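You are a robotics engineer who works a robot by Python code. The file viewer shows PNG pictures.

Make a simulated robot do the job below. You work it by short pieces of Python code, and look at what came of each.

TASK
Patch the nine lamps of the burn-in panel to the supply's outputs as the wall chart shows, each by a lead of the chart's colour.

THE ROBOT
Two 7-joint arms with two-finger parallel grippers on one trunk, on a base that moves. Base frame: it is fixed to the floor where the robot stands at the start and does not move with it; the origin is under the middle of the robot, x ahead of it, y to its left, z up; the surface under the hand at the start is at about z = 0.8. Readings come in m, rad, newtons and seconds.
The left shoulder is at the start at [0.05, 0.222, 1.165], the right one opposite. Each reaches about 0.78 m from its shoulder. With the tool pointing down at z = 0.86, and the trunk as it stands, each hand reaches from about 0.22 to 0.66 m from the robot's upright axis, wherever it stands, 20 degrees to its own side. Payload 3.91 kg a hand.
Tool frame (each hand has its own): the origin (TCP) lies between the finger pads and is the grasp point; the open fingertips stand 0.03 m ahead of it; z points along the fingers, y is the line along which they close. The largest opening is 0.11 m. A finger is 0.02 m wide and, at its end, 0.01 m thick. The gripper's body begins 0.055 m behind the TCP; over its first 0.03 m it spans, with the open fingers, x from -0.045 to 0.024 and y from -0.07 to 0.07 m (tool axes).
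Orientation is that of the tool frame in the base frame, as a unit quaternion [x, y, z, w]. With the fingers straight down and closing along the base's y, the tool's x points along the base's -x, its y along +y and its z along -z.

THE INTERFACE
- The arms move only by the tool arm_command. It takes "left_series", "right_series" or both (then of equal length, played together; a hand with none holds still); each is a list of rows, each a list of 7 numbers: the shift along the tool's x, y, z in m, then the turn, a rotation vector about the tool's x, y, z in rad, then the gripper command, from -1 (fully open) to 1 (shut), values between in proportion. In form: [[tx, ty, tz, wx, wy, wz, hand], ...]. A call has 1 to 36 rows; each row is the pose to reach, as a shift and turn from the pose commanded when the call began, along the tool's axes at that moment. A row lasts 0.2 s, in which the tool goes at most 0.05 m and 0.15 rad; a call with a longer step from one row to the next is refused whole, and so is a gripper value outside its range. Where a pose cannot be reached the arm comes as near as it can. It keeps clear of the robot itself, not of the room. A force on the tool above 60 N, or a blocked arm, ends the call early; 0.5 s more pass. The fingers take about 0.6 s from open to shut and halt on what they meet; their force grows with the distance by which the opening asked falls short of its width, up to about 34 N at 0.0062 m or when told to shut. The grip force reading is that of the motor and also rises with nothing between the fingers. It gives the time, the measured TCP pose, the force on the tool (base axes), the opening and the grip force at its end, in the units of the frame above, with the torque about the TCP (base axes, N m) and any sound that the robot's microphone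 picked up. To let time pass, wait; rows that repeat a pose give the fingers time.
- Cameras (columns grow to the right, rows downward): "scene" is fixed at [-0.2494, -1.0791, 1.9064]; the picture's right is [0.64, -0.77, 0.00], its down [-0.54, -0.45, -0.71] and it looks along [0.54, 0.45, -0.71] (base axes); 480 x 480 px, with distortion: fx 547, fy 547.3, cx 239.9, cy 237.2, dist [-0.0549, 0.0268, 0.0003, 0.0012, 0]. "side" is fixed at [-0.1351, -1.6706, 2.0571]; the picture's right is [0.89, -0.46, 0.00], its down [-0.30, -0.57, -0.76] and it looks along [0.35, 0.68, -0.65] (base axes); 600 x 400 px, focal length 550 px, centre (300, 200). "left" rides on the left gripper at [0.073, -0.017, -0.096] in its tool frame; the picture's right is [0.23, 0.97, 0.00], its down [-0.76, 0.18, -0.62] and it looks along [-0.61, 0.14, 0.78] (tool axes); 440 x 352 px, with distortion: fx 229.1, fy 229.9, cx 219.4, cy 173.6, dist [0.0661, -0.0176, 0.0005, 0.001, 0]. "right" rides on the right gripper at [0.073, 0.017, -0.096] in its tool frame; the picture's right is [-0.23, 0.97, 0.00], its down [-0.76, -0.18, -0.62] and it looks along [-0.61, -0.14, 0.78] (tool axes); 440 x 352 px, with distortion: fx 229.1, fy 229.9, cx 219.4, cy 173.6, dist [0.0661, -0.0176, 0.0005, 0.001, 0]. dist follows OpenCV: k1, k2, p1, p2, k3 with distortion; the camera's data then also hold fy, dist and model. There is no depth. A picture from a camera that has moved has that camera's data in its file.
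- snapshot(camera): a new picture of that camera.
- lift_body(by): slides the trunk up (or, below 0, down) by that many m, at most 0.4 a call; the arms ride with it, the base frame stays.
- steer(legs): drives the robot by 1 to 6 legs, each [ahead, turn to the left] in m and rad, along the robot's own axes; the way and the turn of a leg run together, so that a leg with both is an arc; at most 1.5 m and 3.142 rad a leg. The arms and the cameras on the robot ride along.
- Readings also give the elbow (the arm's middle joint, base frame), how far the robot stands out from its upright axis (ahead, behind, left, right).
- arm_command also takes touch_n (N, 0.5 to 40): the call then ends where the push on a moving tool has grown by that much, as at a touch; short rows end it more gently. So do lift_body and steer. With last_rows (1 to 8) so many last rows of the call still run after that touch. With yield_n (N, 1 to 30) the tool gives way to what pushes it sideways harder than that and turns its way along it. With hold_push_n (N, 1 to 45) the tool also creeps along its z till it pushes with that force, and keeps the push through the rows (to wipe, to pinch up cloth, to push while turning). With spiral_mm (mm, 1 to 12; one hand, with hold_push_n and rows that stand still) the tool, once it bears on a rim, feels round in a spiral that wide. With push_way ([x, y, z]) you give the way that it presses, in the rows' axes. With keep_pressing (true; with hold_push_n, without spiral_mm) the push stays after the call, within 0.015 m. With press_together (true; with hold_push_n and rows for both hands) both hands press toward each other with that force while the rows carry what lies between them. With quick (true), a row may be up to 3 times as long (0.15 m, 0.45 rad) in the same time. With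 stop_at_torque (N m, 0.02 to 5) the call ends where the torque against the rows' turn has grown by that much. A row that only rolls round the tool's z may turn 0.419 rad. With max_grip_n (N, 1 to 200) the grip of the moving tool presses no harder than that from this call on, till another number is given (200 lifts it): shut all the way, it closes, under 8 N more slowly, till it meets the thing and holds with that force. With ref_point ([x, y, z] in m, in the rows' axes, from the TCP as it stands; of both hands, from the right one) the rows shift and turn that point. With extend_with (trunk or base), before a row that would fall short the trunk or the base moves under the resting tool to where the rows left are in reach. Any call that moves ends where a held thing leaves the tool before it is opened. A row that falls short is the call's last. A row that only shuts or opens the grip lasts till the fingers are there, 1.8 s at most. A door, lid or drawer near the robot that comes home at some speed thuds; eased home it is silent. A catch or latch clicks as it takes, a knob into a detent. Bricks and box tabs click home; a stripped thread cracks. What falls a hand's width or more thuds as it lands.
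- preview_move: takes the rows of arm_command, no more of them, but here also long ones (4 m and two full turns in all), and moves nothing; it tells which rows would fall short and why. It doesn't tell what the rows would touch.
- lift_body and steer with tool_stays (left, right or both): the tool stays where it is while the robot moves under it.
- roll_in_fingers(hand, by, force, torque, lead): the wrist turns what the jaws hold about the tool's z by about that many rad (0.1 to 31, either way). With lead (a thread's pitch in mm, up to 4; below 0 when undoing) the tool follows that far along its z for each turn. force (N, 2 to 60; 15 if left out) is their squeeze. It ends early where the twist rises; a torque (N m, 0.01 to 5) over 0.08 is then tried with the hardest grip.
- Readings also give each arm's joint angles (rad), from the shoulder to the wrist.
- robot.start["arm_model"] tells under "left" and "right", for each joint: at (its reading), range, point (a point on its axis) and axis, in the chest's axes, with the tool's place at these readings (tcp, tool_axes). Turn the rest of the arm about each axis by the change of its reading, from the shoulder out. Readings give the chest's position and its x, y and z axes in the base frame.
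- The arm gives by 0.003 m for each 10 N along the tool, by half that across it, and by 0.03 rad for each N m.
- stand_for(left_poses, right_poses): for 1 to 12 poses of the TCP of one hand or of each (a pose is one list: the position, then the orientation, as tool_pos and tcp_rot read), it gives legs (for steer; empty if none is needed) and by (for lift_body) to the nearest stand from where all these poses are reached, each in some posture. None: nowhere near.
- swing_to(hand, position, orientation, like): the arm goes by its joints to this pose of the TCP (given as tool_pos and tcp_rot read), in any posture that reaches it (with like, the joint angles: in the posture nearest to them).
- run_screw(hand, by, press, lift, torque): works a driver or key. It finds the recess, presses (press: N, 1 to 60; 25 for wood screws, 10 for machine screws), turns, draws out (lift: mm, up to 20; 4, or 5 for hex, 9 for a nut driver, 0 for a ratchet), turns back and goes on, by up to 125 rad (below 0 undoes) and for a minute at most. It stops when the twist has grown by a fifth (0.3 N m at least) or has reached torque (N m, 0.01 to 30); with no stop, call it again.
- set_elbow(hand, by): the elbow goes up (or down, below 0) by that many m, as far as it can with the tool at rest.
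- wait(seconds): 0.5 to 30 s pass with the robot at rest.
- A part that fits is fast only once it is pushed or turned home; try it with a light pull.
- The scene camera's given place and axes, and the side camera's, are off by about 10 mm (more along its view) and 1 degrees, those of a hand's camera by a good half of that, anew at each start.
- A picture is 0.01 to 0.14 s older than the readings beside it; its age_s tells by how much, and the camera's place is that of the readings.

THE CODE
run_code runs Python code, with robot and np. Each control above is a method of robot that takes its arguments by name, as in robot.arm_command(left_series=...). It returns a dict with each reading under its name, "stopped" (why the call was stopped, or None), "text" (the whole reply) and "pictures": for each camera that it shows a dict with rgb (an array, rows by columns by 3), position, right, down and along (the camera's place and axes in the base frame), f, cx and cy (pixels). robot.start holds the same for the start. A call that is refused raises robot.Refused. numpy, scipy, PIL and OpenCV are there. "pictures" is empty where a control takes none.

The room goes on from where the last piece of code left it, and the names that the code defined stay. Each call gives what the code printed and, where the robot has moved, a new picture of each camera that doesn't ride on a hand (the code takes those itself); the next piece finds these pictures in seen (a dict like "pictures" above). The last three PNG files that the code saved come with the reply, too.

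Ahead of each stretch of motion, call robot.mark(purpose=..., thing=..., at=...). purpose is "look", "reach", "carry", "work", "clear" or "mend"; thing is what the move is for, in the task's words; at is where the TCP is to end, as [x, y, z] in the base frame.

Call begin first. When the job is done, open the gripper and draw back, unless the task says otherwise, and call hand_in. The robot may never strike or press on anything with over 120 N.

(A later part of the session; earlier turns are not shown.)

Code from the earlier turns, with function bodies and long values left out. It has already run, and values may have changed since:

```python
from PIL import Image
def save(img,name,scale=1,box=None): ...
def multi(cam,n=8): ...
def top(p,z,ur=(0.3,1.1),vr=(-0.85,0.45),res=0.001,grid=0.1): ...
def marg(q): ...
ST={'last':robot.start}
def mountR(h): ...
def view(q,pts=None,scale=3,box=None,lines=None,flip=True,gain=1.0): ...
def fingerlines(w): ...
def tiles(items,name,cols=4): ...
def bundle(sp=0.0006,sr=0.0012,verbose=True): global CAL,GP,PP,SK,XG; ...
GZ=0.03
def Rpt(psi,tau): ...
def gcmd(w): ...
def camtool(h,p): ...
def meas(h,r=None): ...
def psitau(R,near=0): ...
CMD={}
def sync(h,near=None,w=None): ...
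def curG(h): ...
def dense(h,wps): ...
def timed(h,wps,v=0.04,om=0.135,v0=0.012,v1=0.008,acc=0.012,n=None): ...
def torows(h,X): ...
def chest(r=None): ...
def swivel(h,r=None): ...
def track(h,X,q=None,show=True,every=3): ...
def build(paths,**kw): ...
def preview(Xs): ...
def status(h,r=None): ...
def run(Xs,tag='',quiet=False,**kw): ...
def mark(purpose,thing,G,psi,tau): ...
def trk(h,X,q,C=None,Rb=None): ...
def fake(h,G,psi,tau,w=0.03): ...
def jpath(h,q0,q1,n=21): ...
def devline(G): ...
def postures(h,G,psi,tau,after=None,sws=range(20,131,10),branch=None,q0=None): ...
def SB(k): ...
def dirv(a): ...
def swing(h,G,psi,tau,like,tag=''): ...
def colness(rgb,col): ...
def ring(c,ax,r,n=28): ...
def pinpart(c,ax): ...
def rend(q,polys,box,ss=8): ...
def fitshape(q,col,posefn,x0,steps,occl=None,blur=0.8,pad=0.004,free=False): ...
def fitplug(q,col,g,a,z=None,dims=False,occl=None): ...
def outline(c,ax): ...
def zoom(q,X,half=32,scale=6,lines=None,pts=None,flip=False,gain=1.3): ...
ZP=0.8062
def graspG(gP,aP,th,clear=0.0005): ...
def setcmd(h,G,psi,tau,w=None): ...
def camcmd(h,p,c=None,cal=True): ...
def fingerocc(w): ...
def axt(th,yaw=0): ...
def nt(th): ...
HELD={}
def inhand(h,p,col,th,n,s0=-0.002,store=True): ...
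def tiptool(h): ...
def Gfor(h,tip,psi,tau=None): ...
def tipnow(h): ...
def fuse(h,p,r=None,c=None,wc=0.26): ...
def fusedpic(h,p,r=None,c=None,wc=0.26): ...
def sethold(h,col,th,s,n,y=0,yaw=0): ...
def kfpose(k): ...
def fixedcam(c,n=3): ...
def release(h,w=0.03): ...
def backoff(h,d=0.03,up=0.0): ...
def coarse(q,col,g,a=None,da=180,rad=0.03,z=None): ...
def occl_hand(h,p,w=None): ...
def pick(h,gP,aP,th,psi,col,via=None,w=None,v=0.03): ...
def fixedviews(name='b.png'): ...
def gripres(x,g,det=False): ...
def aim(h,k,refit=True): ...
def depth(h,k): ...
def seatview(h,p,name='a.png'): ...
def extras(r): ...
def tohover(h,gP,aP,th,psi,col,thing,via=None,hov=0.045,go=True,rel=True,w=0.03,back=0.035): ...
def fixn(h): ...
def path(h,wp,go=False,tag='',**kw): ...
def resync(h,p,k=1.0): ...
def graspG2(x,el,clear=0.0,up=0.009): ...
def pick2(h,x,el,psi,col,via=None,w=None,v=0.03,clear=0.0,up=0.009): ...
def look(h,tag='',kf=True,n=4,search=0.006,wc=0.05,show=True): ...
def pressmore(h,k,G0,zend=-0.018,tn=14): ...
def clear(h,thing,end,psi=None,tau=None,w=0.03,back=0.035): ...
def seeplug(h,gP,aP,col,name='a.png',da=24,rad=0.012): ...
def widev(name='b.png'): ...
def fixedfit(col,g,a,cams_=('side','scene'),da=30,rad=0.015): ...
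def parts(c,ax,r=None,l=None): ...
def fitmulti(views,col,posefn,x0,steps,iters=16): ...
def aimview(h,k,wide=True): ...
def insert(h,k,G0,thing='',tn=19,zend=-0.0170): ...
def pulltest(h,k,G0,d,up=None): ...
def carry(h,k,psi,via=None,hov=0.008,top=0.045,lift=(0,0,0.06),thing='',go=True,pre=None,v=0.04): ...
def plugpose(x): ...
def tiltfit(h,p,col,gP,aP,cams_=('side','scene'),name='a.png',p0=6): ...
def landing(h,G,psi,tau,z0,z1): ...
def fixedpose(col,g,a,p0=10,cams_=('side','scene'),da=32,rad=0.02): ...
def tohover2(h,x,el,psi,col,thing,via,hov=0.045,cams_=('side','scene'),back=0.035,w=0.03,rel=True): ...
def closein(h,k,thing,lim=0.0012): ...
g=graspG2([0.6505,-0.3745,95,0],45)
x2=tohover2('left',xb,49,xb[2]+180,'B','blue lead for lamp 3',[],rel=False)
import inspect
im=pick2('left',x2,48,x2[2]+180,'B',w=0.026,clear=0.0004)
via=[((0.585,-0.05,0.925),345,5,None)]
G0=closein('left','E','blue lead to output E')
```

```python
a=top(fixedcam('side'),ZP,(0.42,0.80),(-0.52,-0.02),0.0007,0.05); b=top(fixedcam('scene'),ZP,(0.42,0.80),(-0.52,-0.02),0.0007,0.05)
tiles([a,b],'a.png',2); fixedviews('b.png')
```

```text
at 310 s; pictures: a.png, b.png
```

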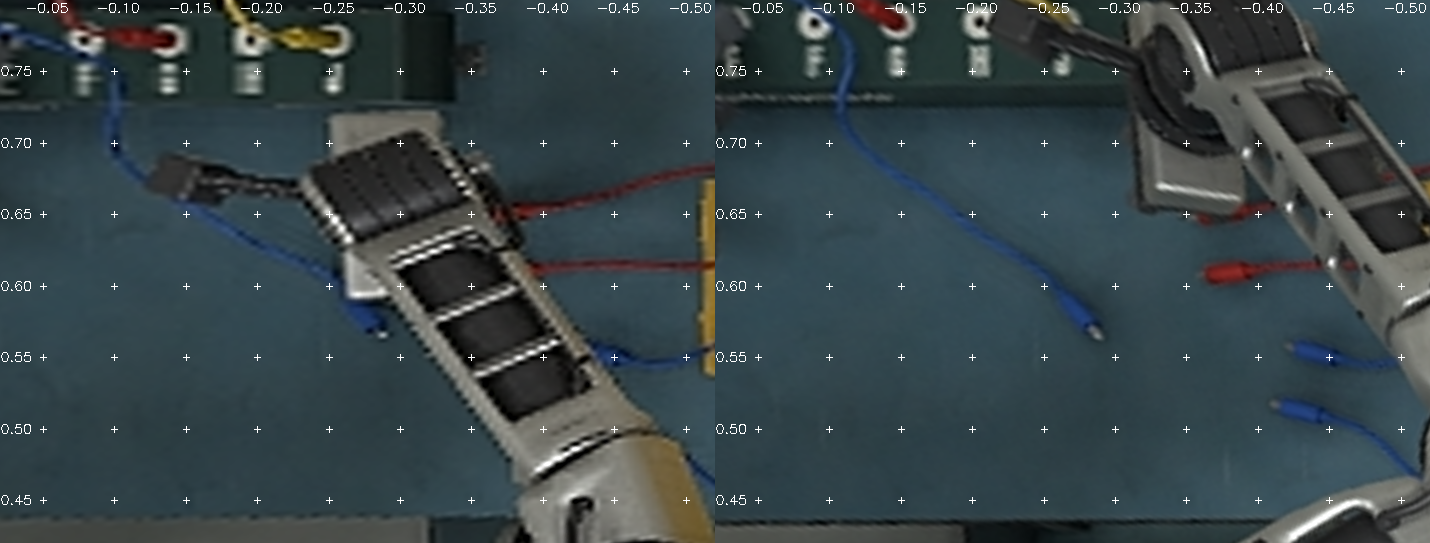

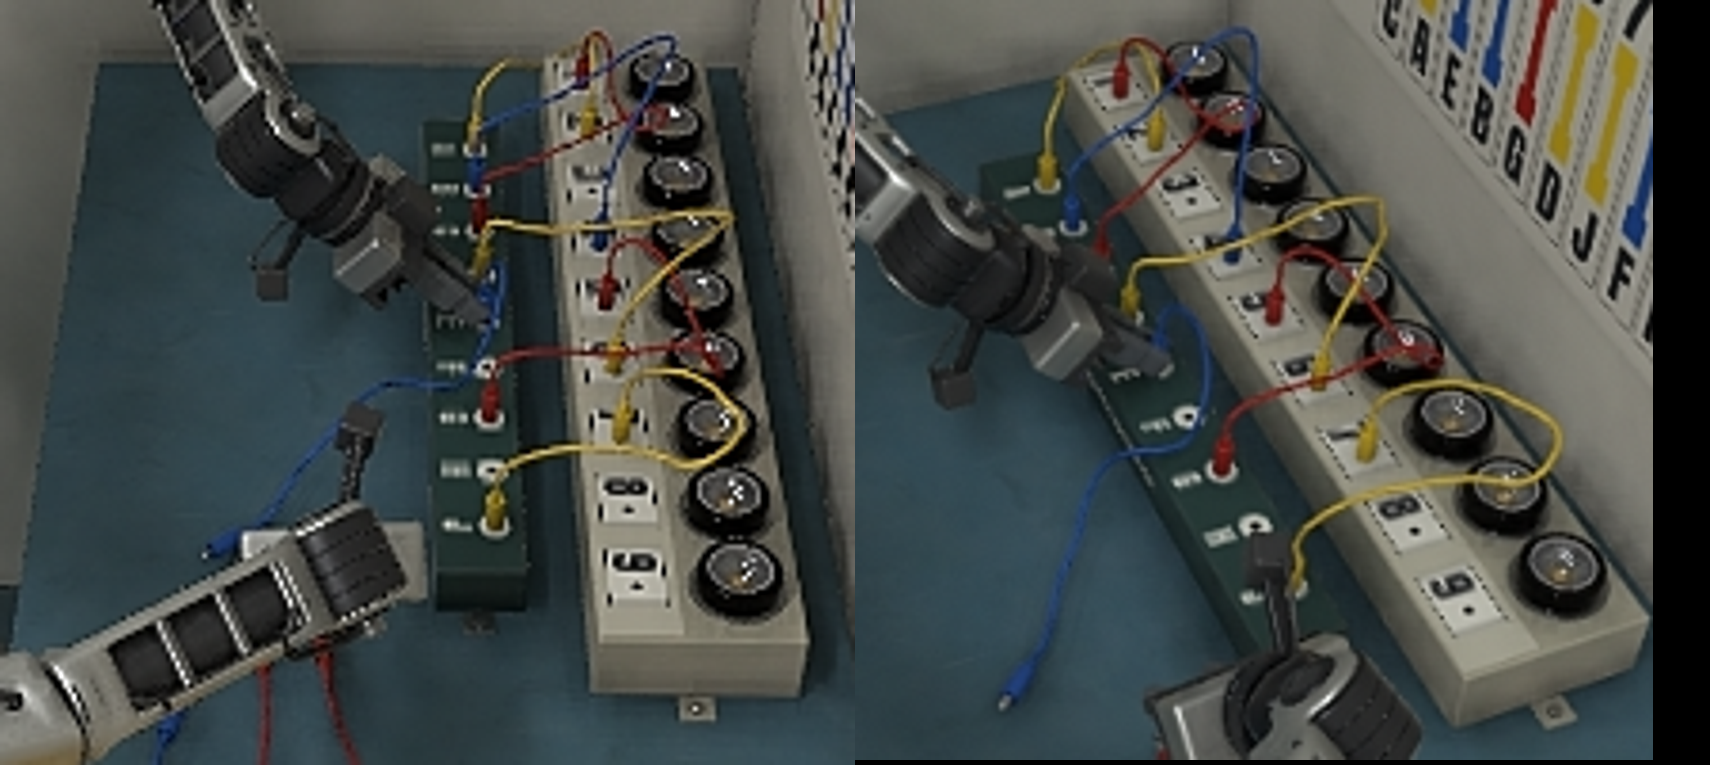

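```python
xb,e=fixedpose('B',[0.582,-0.273],-135,3,cams_=('scene',))
print(GZ)
```

```text
coarse [ 0.582  -0.274   0.8062] -139.0 0.13 fit [   0.5821   -0.2752 -134.1888  -12.5853] [0.079]
0.03
at 310 s; pictures: none, as the robot has not moved
```

```python
print(chest()[0])
Gp=np.array([0.584,-0.273,0.809])
print('left pick'); _=postures('left',Gp,406,-44,sws=range(0,181,15),branch='n')
print('right pick'); _=postures('right',Gp,46,-44,sws=range(0,181,15),branch='n')
for psi in (10,20,30):
    print('right lamp 3',psi); _=postures('right',SB('3')+[-0.003,0,0.02],psi,46,sws=range(0,181,15),branch='n')
```

```text
[ 0.2098 -0.2451  1.1606]
left pick
n15    [ 0.56 -0.   -0.47  1.31  1.04 -1.94  1.53] m 0.07 E [ 0.44 -0.04  0.92] | swing dq 1.4 dev 0.05 zmin 0.80 Ev 0.18
n30    [ 0.65  0.13 -0.69  1.31  1.27 -1.79  1.6 ] m 0.21 E [ 0.45 -0.    0.93] | swing dq 1.2 dev 0.04 zmin 0.79 Ev 0.18
n45    [ 0.76  0.24 -0.92  1.31  1.48 -1.64  1.63] m 0.37 E [0.47 0.03 0.96] | swing dq 1.1 dev 0.05 zmin 0.78 Ev 0.18
n60    [ 0.9   0.32 -1.16  1.31  1.69 -1.47  1.63] m 0.53 E [0.49 0.05 0.99] | swing dq 1.3 dev 0.06 zmin 0.77 Ev 0.18
n75    [ 1.06  0.36 -1.43  1.31  1.9  -1.32  1.6 ] m 0.69 E [0.51 0.06 1.02] | swing dq 1.5 dev 0.07 zmin 0.77 Ev 0.18
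n90    [ 1.23  0.36 -1.7   1.31  2.13 -1.17  1.52] m 0.73 E [0.53 0.06 1.06] | swing dq 1.8 dev 0.07 zmin 0.76 Ev 0.18
n105   [ 1.39  0.32 -1.96  1.31  2.39 -1.05  1.41] m 0.47 E [0.55 0.05 1.1 ] | swing dq 2.0 dev 0.08 zmin 0.76 Ev 0.18
n120   [ 1.53  0.24 -2.21  1.31  2.68 -0.95  1.25] m 0.18 E [0.56 0.03 1.14] | swing dq 2.3 dev 0.09 zmin 0.75 Ev 0.18
right pick
n105   [ 1.32 -0.27 -2.    0.7   1.83 -1.91  0.18] m 0.10 E [ 0.53 -0.37  1.08] | swing dq 1.8 dev 0.04 zmin 0.78 Ev -0.37
n120   [ 1.4  -0.32 -2.23  0.7   2.06 -1.82  0.15] m 0.08 E [ 0.53 -0.36  1.1 ] | swing dq 1.8 dev 0.04 zmin 0.77 Ev -0.36
right lamp 3 10
right lamp 3 20
right lamp 3 30
at 310 s; pictures: none, as the robot has not moved
```

```python
xb=np.array([0.582,-0.274,-136,0.])
via=[((0.685,-0.085,0.915),370,25,None),((0.615,-0.20,0.905),395,-22,None)]
x2=tohover2('left',xb,46,404,'B','other plug of the blue lead',via,cams_=('scene',))
print(x2)
```

```text
my track: margin 0.41 dq 0.23 elbow v 0.19 z 1.07 end [ 1.23  0.38 -1.57  1.38  2.06 -1.28  1.62]
19 rows: every row is in reach
left G [ 0.5802 -0.2776  0.8506] psi 404.0 tau -43.9 err mm [-0.5 -2.4 -1.3] w 0.0303 gf 0.0 F [-0.2 -0.8  0.4] 
   q [1.178, 0.377, -1.487, 1.389, 1.995, -1.323, 1.651] elbow [0.528 0.063 1.055] chest z 1.158
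fused TCP minus commanded (mm) [-0.9 -2.  -1.3] rot (mrad) [4.  0.5 2.3]
u 0.5804 v -0.2751 heading -138.3 pitch -6.8 shifts [ 1.6 -1.3] [0.051 0.14 ]
[   0.5804   -0.2751 -138.321    -6.8352]
at 314 s; pictures: scene, side, b.png
```

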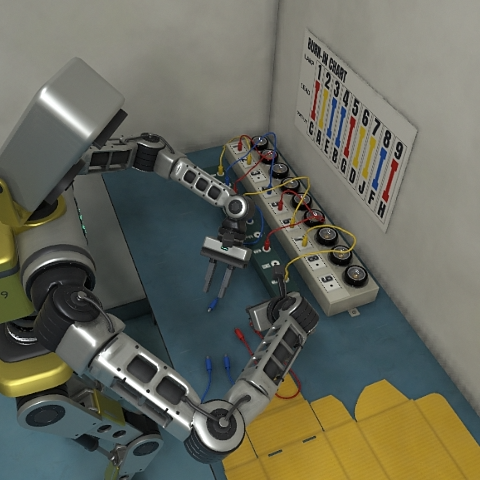

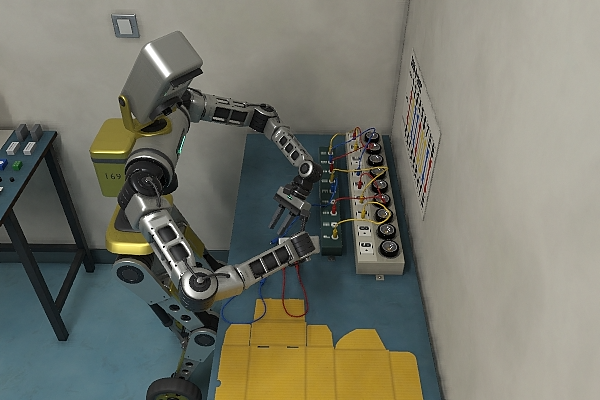

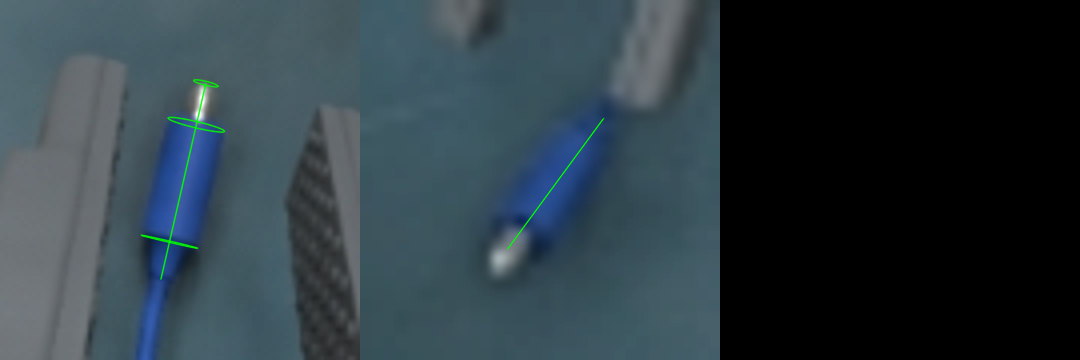

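```python
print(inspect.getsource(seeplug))
g,a,e=seeplug('left',[x2[0],x2[1]],x2[2],'B'); print(g,a,e)
```

```text
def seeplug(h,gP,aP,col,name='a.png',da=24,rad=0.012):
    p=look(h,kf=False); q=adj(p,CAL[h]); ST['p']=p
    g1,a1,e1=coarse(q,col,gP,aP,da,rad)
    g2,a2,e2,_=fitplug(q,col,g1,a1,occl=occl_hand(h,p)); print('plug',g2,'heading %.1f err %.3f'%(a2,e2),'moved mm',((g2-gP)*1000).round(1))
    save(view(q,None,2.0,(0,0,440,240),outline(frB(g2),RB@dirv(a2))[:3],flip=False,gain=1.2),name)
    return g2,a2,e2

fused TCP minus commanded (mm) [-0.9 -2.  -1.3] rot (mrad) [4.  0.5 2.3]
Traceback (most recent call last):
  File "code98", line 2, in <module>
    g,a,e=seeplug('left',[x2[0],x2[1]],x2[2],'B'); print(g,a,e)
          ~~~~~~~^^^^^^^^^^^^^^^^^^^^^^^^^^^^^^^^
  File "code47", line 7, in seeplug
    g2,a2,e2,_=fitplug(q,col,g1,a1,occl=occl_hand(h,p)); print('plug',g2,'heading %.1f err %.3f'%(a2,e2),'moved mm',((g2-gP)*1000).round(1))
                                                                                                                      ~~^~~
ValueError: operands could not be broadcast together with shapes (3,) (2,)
at 314 s; pictures: none, as the robot has not moved
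```

```python
g,a,e=seeplug('left',np.array([x2[0],x2[1],ZP]),x2[2],'B'); print(g,a,e)
```

```text
fused TCP minus commanded (mm) [-0.9 -2.  -1.3] rot (mrad) [4.  0.5 2.3]
plug [ 0.5802 -0.2751  0.8062] heading -139.1 err 0.053 moved mm [-0.2  0.   0. ]
[ 0.5802 -0.2751  0.8062] -139.0639482939374 0.052799072
at 314 s; pictures: a.png
```

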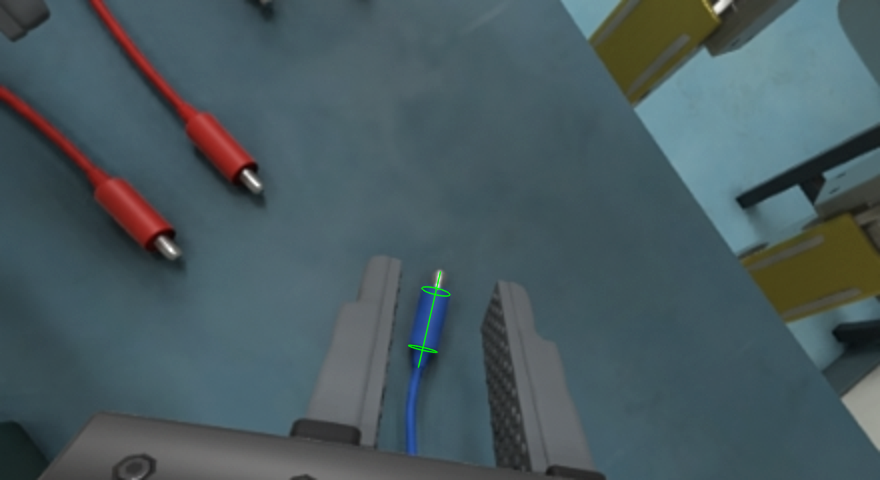

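```python
x2=np.array([g[0],g[1],a,0.])
im=pick2('left',x2,46,a+540,'B',w=0.026,clear=0.0004)
if im is not None: save(im,'a.png') if not isinstance(im,Image.Image) else im.save('a.png')
fixedviews('b.png')
```

```text
7 rows: every row is in reach
left G [ 0.5775 -0.2758  0.8074] psi 400.9 tau -44.0 err mm [-1.3  0.5  0.1] w 0.0118 gf 33.6 F [ 0.1 -0.3 -0.2] 
   q [1.112, 0.319, -1.506, 1.262, 1.963, -1.337, 1.517] elbow [0.522 0.047 1.033] chest z 1.158
fused TCP minus commanded (mm) [-0.3  1.3 -0.2] rot (mrad) [3.5 0.3 0.5]
in hand: s -1.3 y -0.1 mm yaw -0.8  err 0.131  n -1.0
Fz 0.4  theta 46.0  n -1.0  s expected -1.2
at 316 s; pictures: scene, side, a.png, b.png
```

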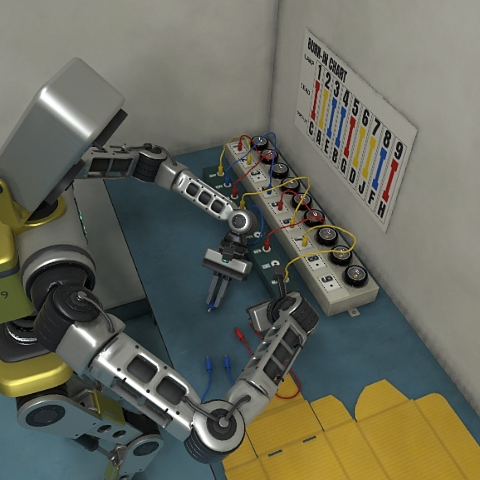

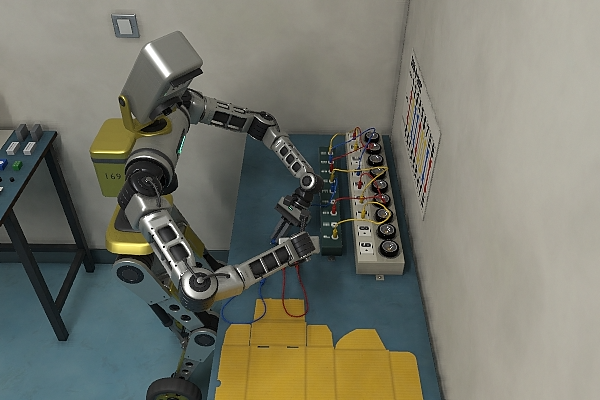

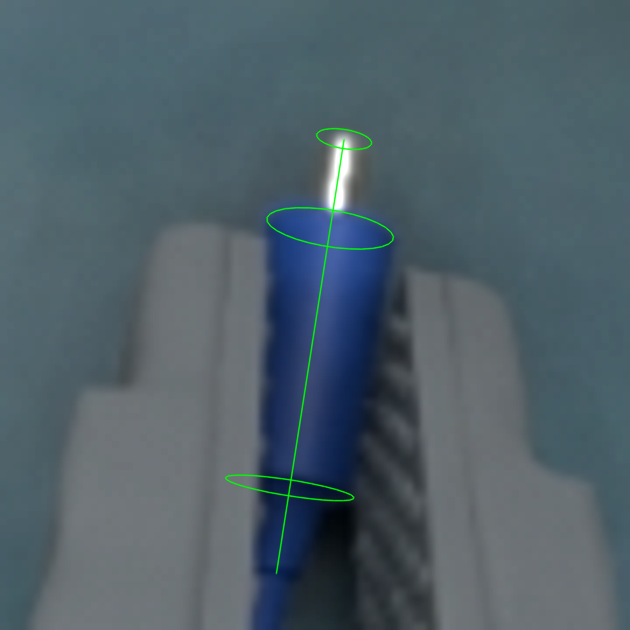

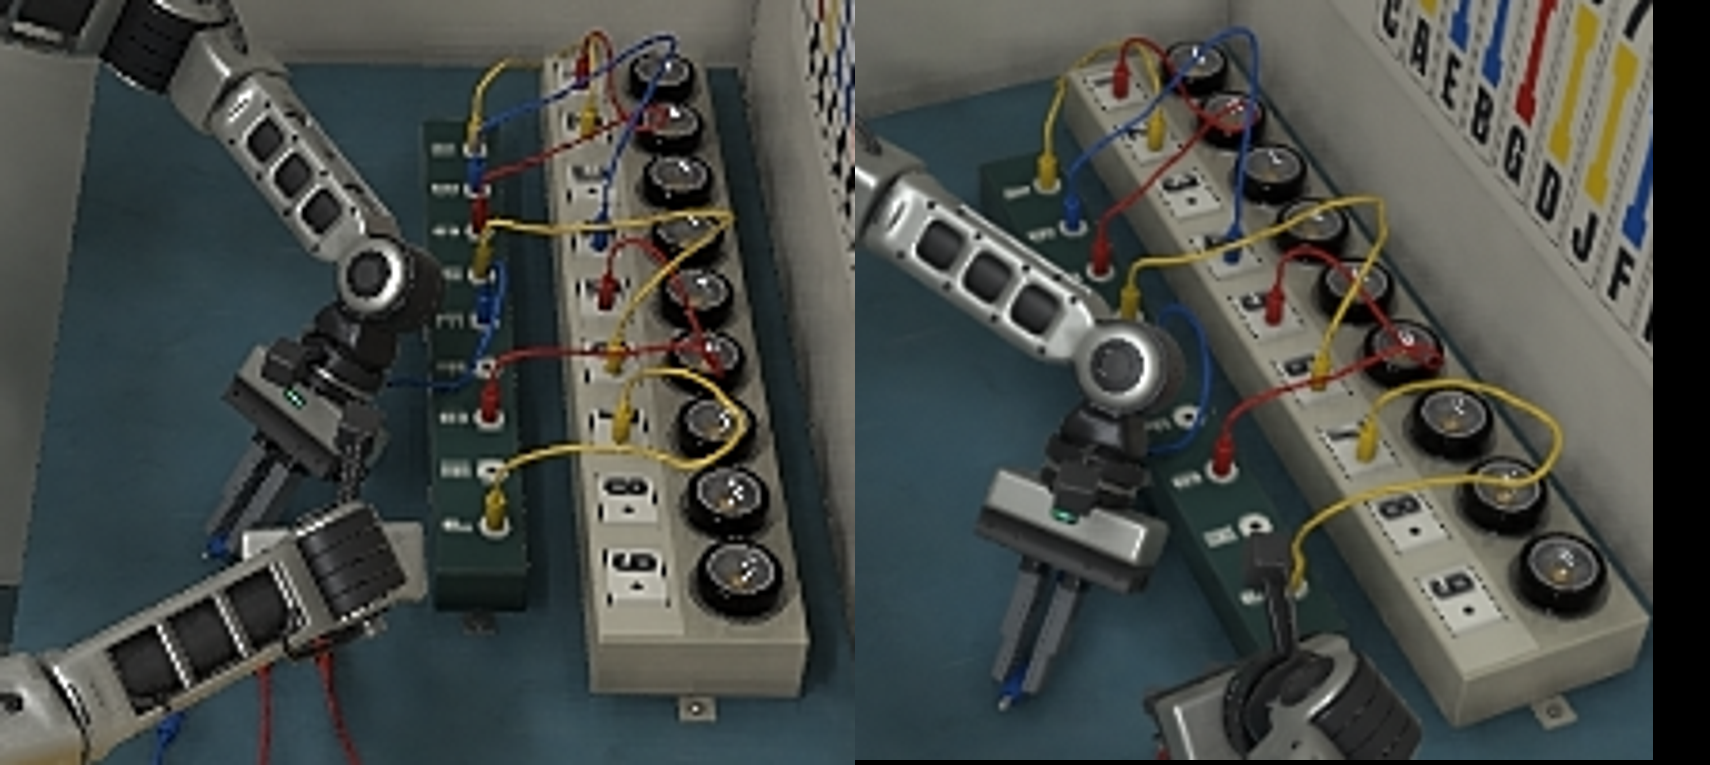

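```python
via=[((0.645,-0.15,0.985),385,0,None),((0.745,0.01,1.03),367,30,None)]
p=carry('left','3',360,via=via,top=0.075,lift=(0.012,0.015,0.07),thing='blue lead to lamp 3')
fixedviews('b.png')
```

```text
my track: margin 0.35 dq 0.16 elbow v 0.21 z 1.04 end [ 1.28  0.95 -1.54  1.43  0.85 -0.69  0.83]
24 rows: every row is in reach
left G [0.8585 0.0851 0.8842] psi 360.1 tau 45.8 err mm [-0.9  0.1  0.7] w 0.0118 gf 33.8 F [1.  0.3 0.1] 
   q [1.353, 0.949, -1.656, 1.435, 0.853, -0.661, 0.894] elbow [0.451 0.204 1.12 ] chest z 1.1597
fused TCP minus commanded (mm) [-0.5  0.1  0.6] rot (mrad) [2.1 0.5 3.4]
seen 3 tip-socket by pose [-0.6  0.2  8.6]
socket seen - model [-0.2 -0.2  0. ]
at 321 s; pictures: scene, side, a.png, b.png
```

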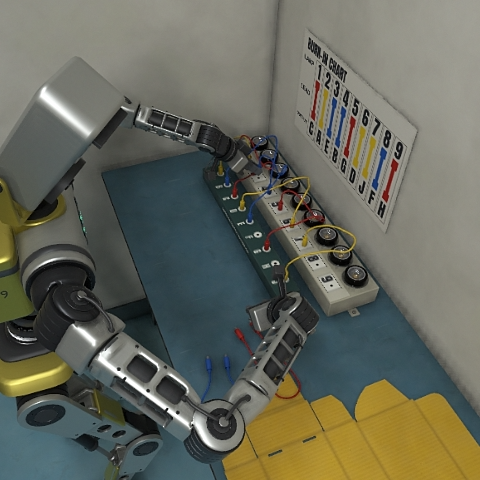

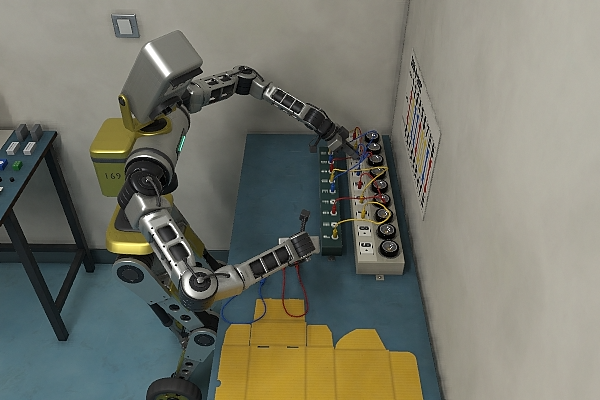

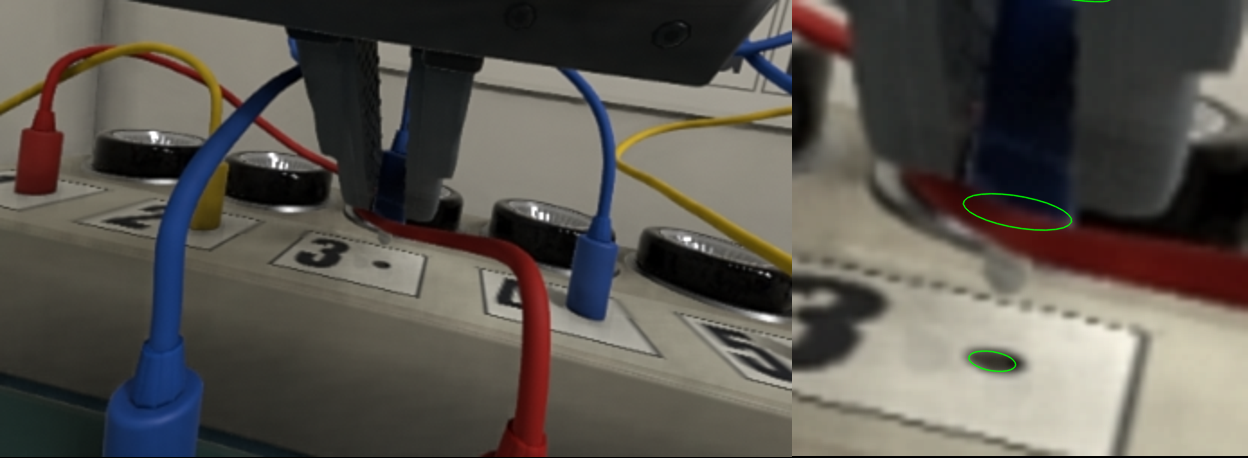

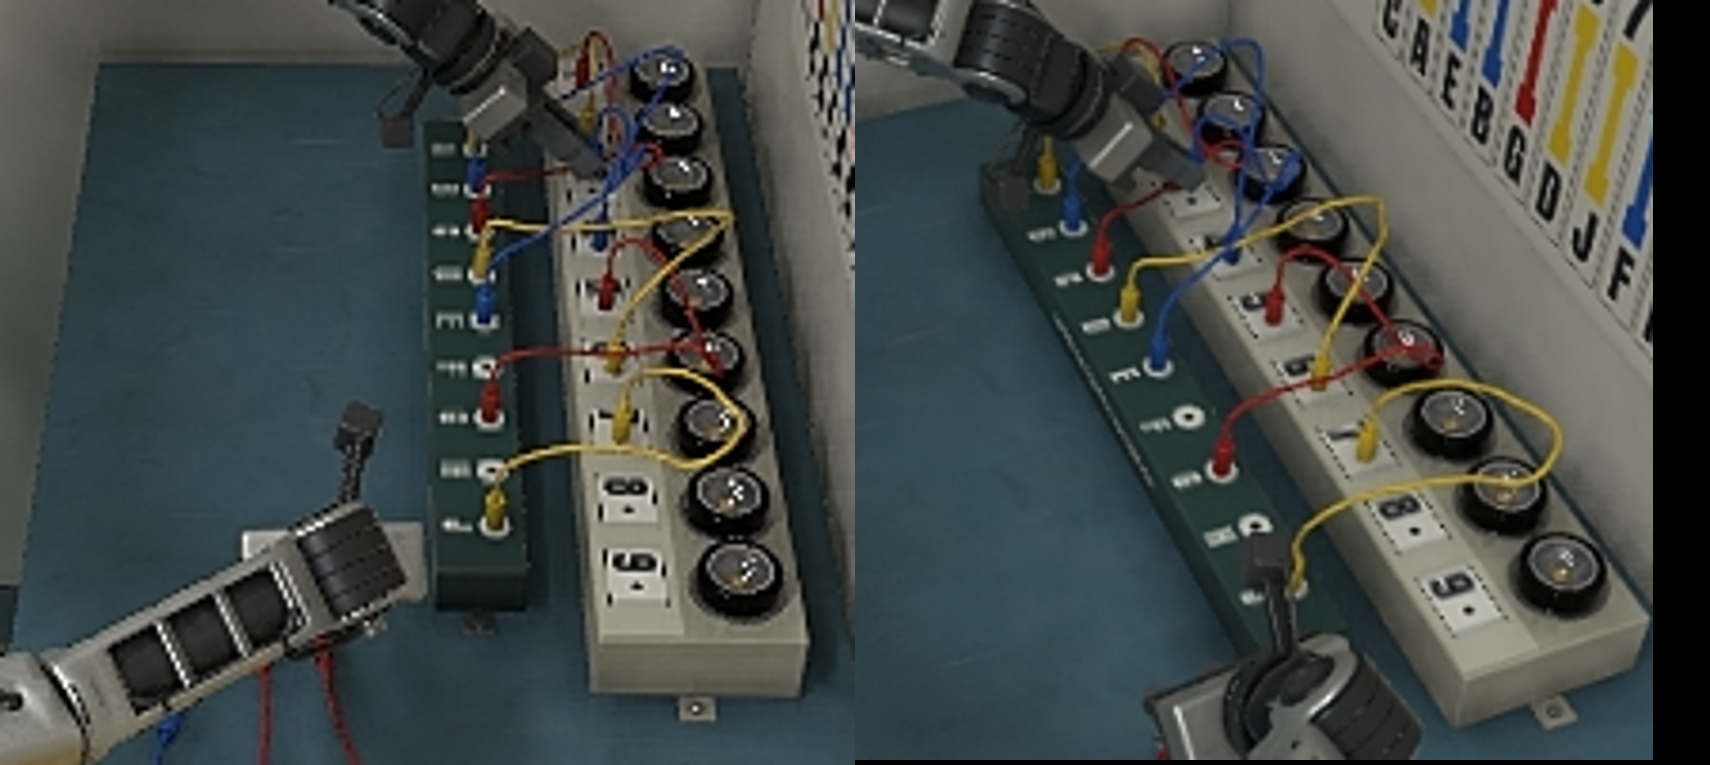

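```python
pl=multi('left',6)
a=view(pl,None,6,(150,100,300,220),flip=True,gain=1.4)
b=view(multi('side',6),None,9,(315,125,395,190),flip=False,gain=1.2); c=view(multi('scene',6),None,9,(215,130,305,210),flip=False,gain=1.2)
save(a,'a.png'); tiles([b,c],'b.png',2)
```

```text
at 321 s; pictures: a.png, b.png
```

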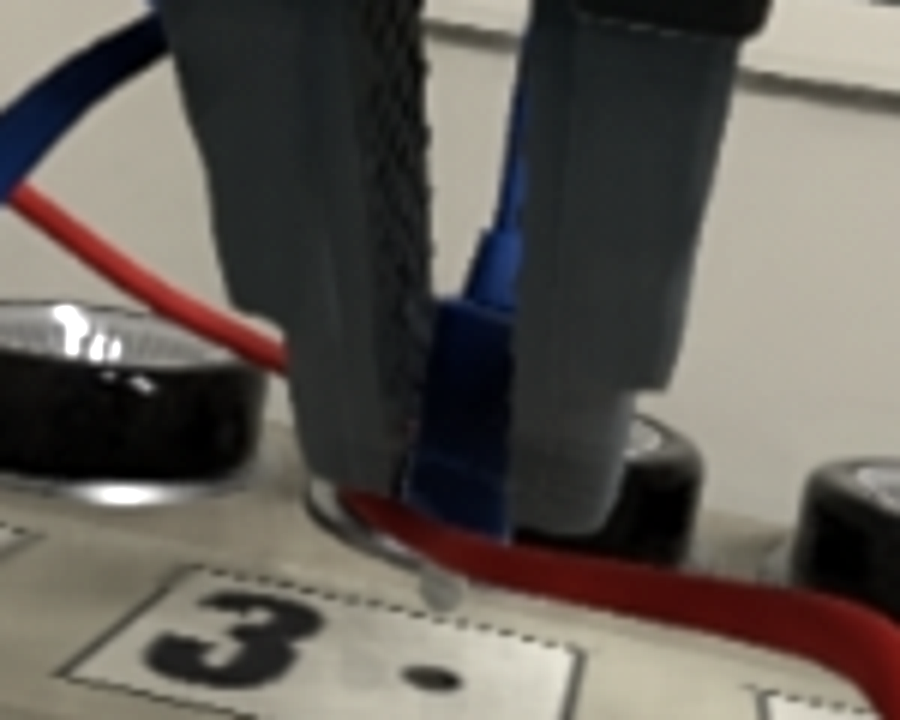

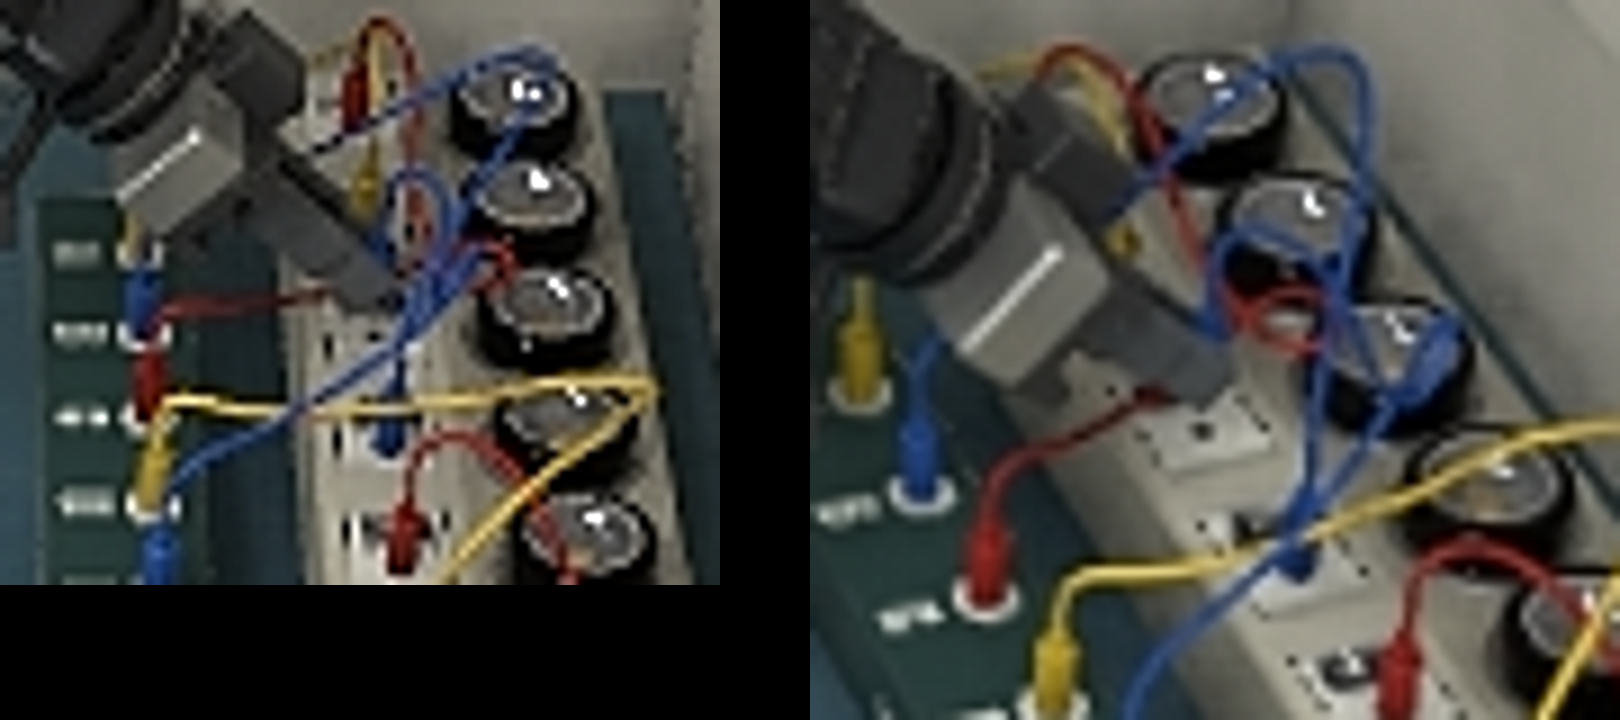

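```python
h='left'; Gh=Gfor(h,SB('3')+[0,0,0.005],372); th=HELD[h]['th']
mark('mend','blue lead to lamp 3, clear of the red cord',Gh,372,th)
X=timed(h,[(Gh+[0.002,-0.014,0.018],365,th,None),(Gh+[0.002,-0.029,0.012],370,th,None),(Gh+[0.002,-0.029,0.001],372,th,None)],v=0.012,v0=0.006,v1=0.004)
r=preview({h:X})
if 'every row' in r['text']:
    run({h:X},'side step')
    pl=multi('left',4)
    a=view(pl,None,3,(70,70,380,260),flip=True,gain=1.3)
    b=view(multi('side',4),None,9,(315,125,395,190),flip=False,gain=1.2); c=view(multi('scene',4),None,9,(215,130,305,210),flip=False,gain=1.2)
    save(a,'a.png'); tiles([b,c],'b.png',2)
```

```text
5 rows: every row is in reach
left G [0.8599 0.0555 0.8808] psi 372.1 tau 45.9 err mm [-1.5 -0.3 -0.7] w 0.0118 gf 33.4 F [ 0.5  0.3 -0.6] 
   q [1.321, 0.827, -1.609, 1.459, 0.654, -0.913, 1.229] elbow [0.475 0.181 1.108] chest z 1.1597
at 323 s; pictures: scene, side, a.png, b.png
```

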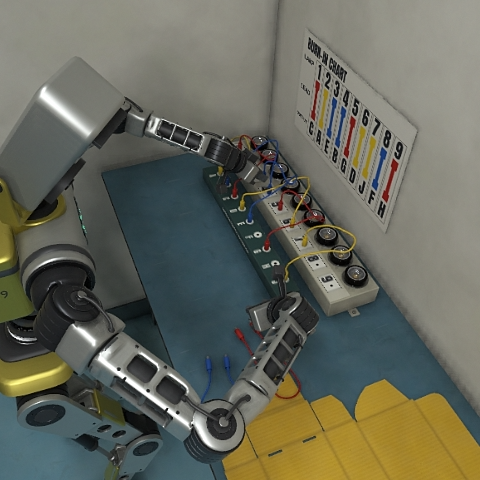

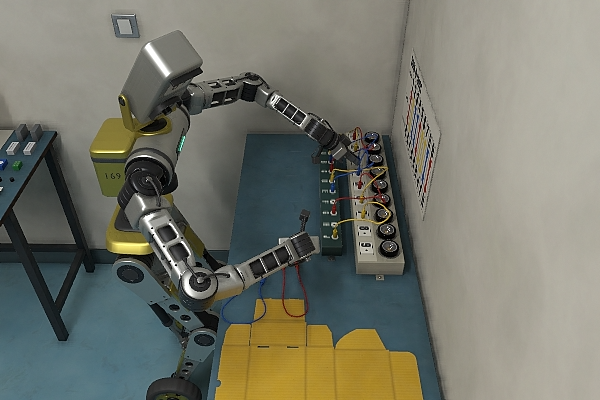

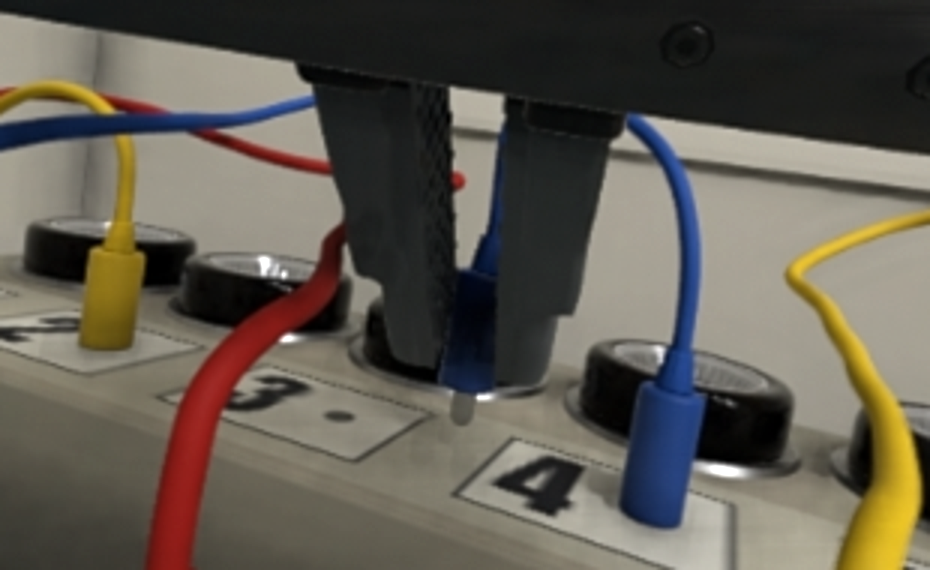

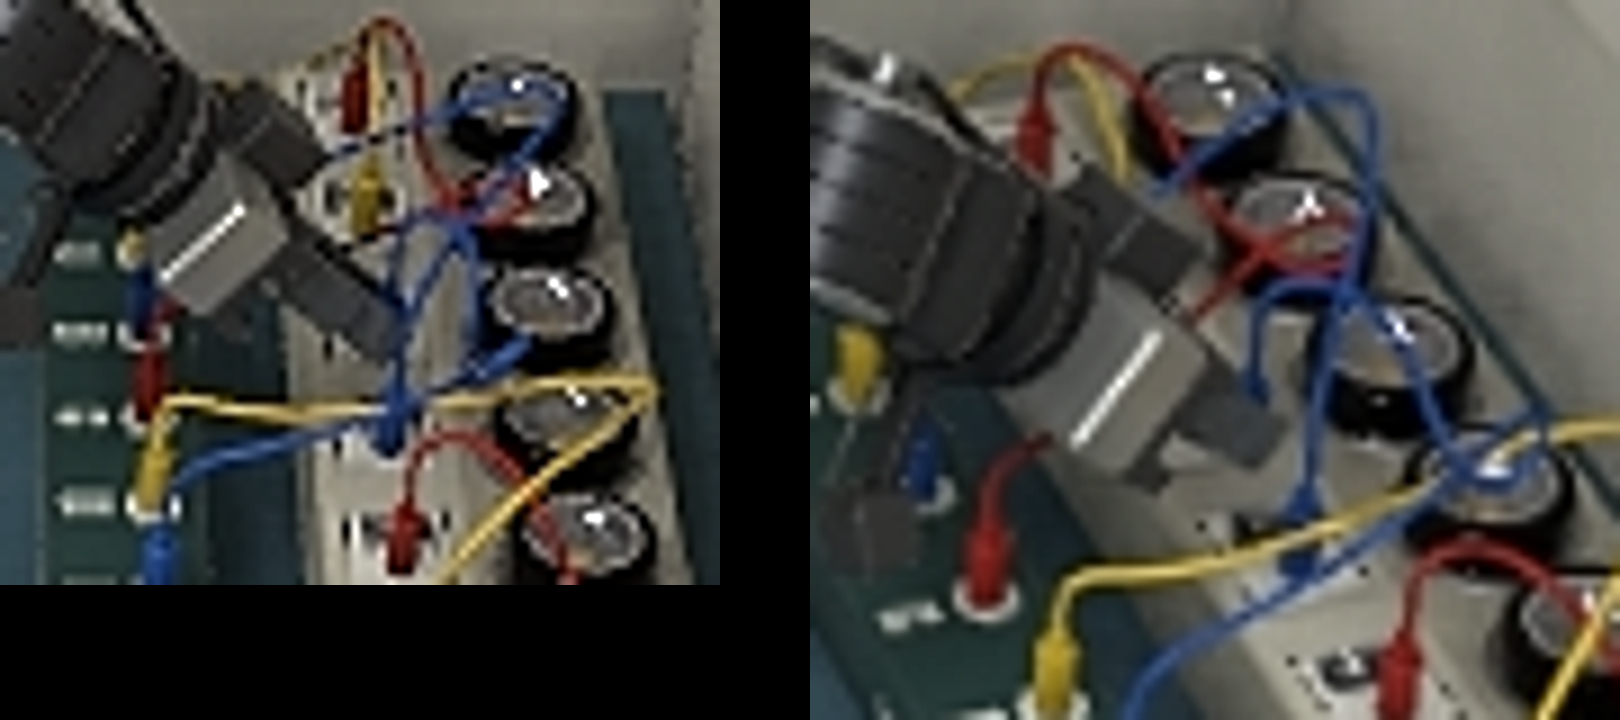

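```python
Gh=Gfor(h,SB('3')+[0,0,0.0065],372)
mark('carry','blue lead to lamp 3',Gfor(h,SB('3')-[0,0,0.009],372),372,th)
X=timed(h,[(Gh,372,th,None)],v=0.012,v0=0.006,v1=0.003,acc=0.004)
r=preview({h:X})
if 'every row' in r['text']:
    run({h:X},'slide'); p=aimview(h,'3')
```

```text
4 rows: every row is in reach
left G [0.8577 0.084  0.8826] psi 371.8 tau 45.9 err mm [-1.7 -0.6  0.6] w 0.0118 gf 34.0 F [ 0.5 -1.4  0.6] 
   q [1.335, 0.887, -1.63, 1.45, 0.691, -0.852, 1.182] elbow [0.464 0.188 1.111] chest z 1.1607
fused TCP minus commanded (mm) [-1.5 -0.2  1.7] rot (mrad) [ 1.2  1.  -1.9]
seen  tip-socket by pose [-1.5 -0.2  8.2]
at 324 s; pictures: scene, side, a.png
```

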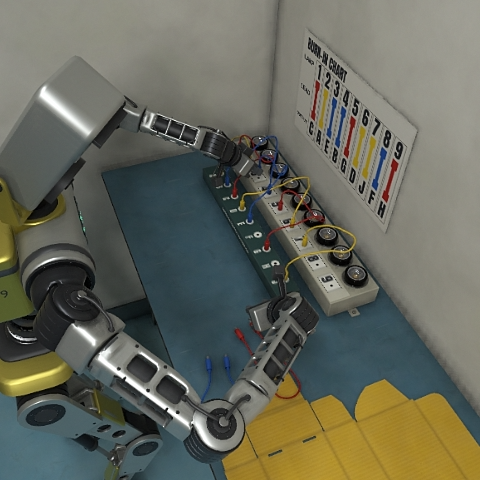

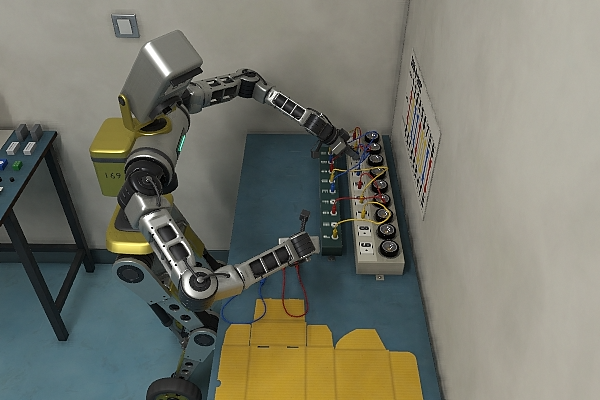

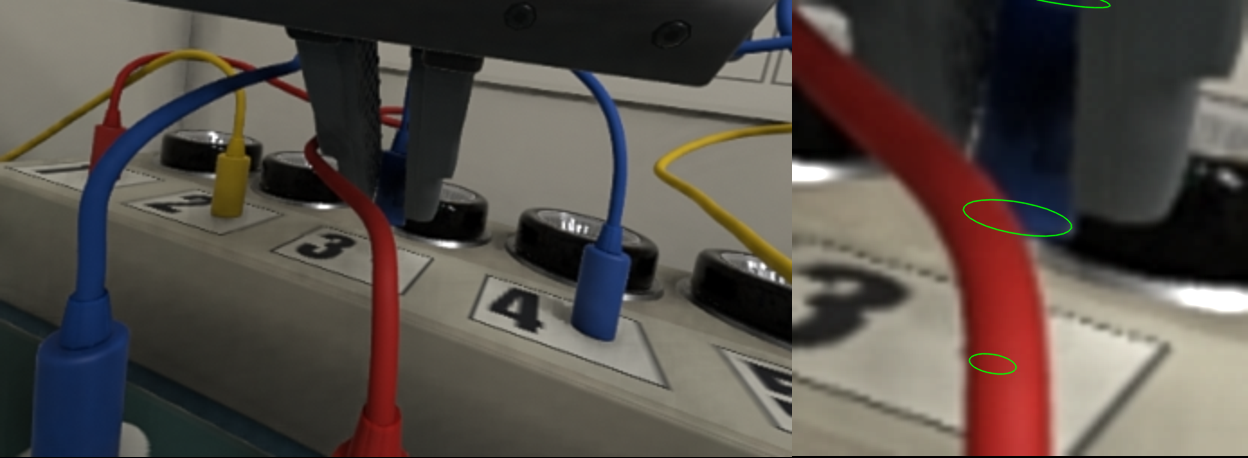

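```python
G0=aim('left','3'); d=G0-curG('left'); G0[:2]-=0.45*d[:2]
ok=insert('left','3',G0,'blue lead into lamp 3',tn=17); print(ok)
```

```text
to socket mm [ 1.5  0.2 -8.2]
  >> heard : snap
depth 9.4 F [-5.1  0.6 14. ] w 0.0118 tip-socket [ 0.3  0.8 -9.4]
after pull: depth 9.4 F [ 0.8 -0.2  0.5] tip-socket [ 0.3  0.8 -9.4]
after pull: depth 8.9 F [ 0.5 -0.4 -3.3] tip-socket [-0.1  0.  -8.9]
HOLDS
True
at 329 s; pictures: scene, side, a.png
```

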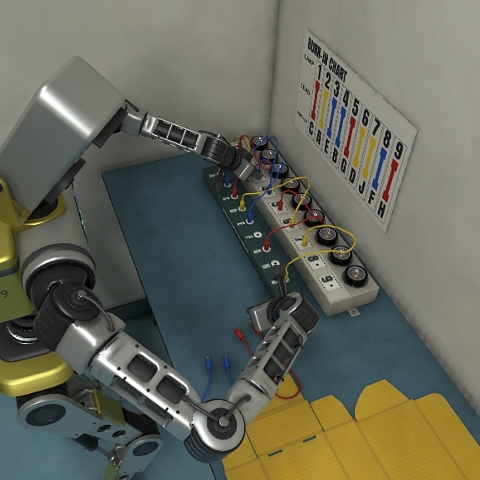

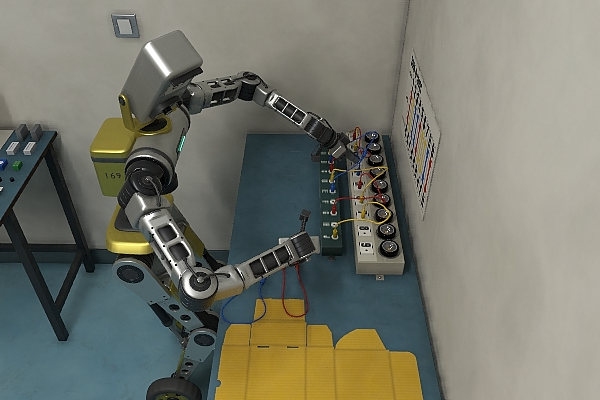

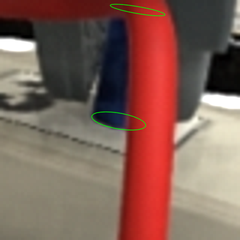

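```python
h='left'; end=np.array([0.655,0.10,1.005]); c=CMD[h]; w0=c['w']; c['w']=0.03
X=timed(h,[(backoff(h,0.04),None,None,None),((0.77,0.075,0.965),365,38,None),(end,352,22,None)],v1=0.02); c['w']=w0
qs,Es=trk(h,X,np.array(ST['last'][h+'_joint angles'])); print(marg(qs).min(),Es[:,1].max(),qs[-1].round(2))
X=np.r_[release(h,0.03),X]
r=preview({h:X})
if 'every row' in r['text'] and Es[:,1].max()<0.26:
    mark('clear','blue lead in lamp 3',end,352,22); run({h:X},'clear')
    save(view(multi('left',4),None,2.6,(0,0,440,352),flip=True,gain=1.2),'a.png'); fixedviews('b.png')
```

```text
0.4800650822409467 0.2649491933265934 [ 1.79  1.42 -1.64  2.03  1.48 -1.35  0.5 ]
10 rows: every row is in reach
at 329 s; pictures: scene, side
```

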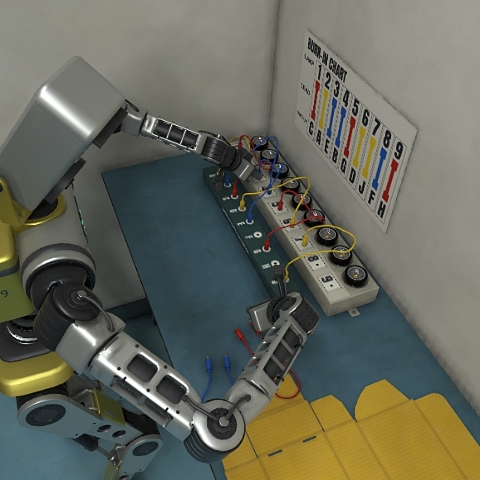

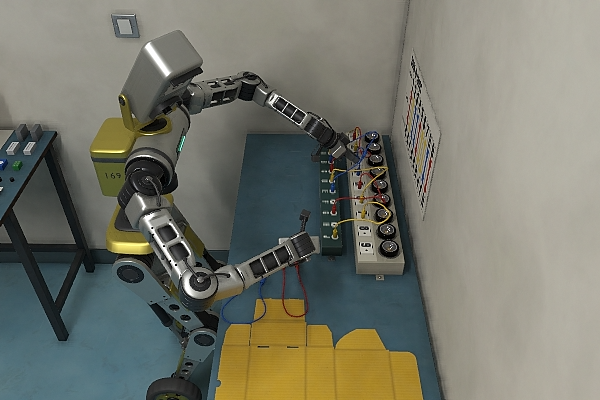

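```python
h='left'; end=np.array([0.675,0.065,1.0]); c=CMD[h]; w0=c['w']; c['w']=0.03
X=timed(h,[(backoff(h,0.04),None,None,None),((0.77,0.068,0.965),366,38,None),(end,358,22,None)],v1=0.02); c['w']=w0
qs,Es=trk(h,X,np.array(ST['last'][h+'_joint angles'])); print(marg(qs).min(),Es[:,1].max(),qs[-1].round(2))
X=np.r_[release(h,0.03),X]
r=preview({h:X})
if 'every row' in r['text'] and Es[:,1].max()<0.255:
    mark('clear','blue lead in lamp 3',end,358,22); run({h:X},'clear')
    save(view(multi('left',4),None,2.6,(0,0,440,352),flip=True,gain=1.2),'a.png'); fixedviews('b.png')
```

```text
0.4913474687200883 0.2521051332977108 [ 1.66  1.27 -1.52  2.02  1.39 -1.39  0.74]
10 rows: every row is in reach
left G [0.6765 0.0656 1.0019] psi 357.9 tau 22.1 err mm [1.4 0.5 1.9] w 0.0305 gf 0.1 F [-0.6  0.6 -0.4] 
   q [1.641, 1.272, -1.503, 2.023, 1.389, -1.396, 0.74] elbow [0.373 0.253 1.172] chest z 1.1627
at 332 s; pictures: scene, side, a.png, b.png
```

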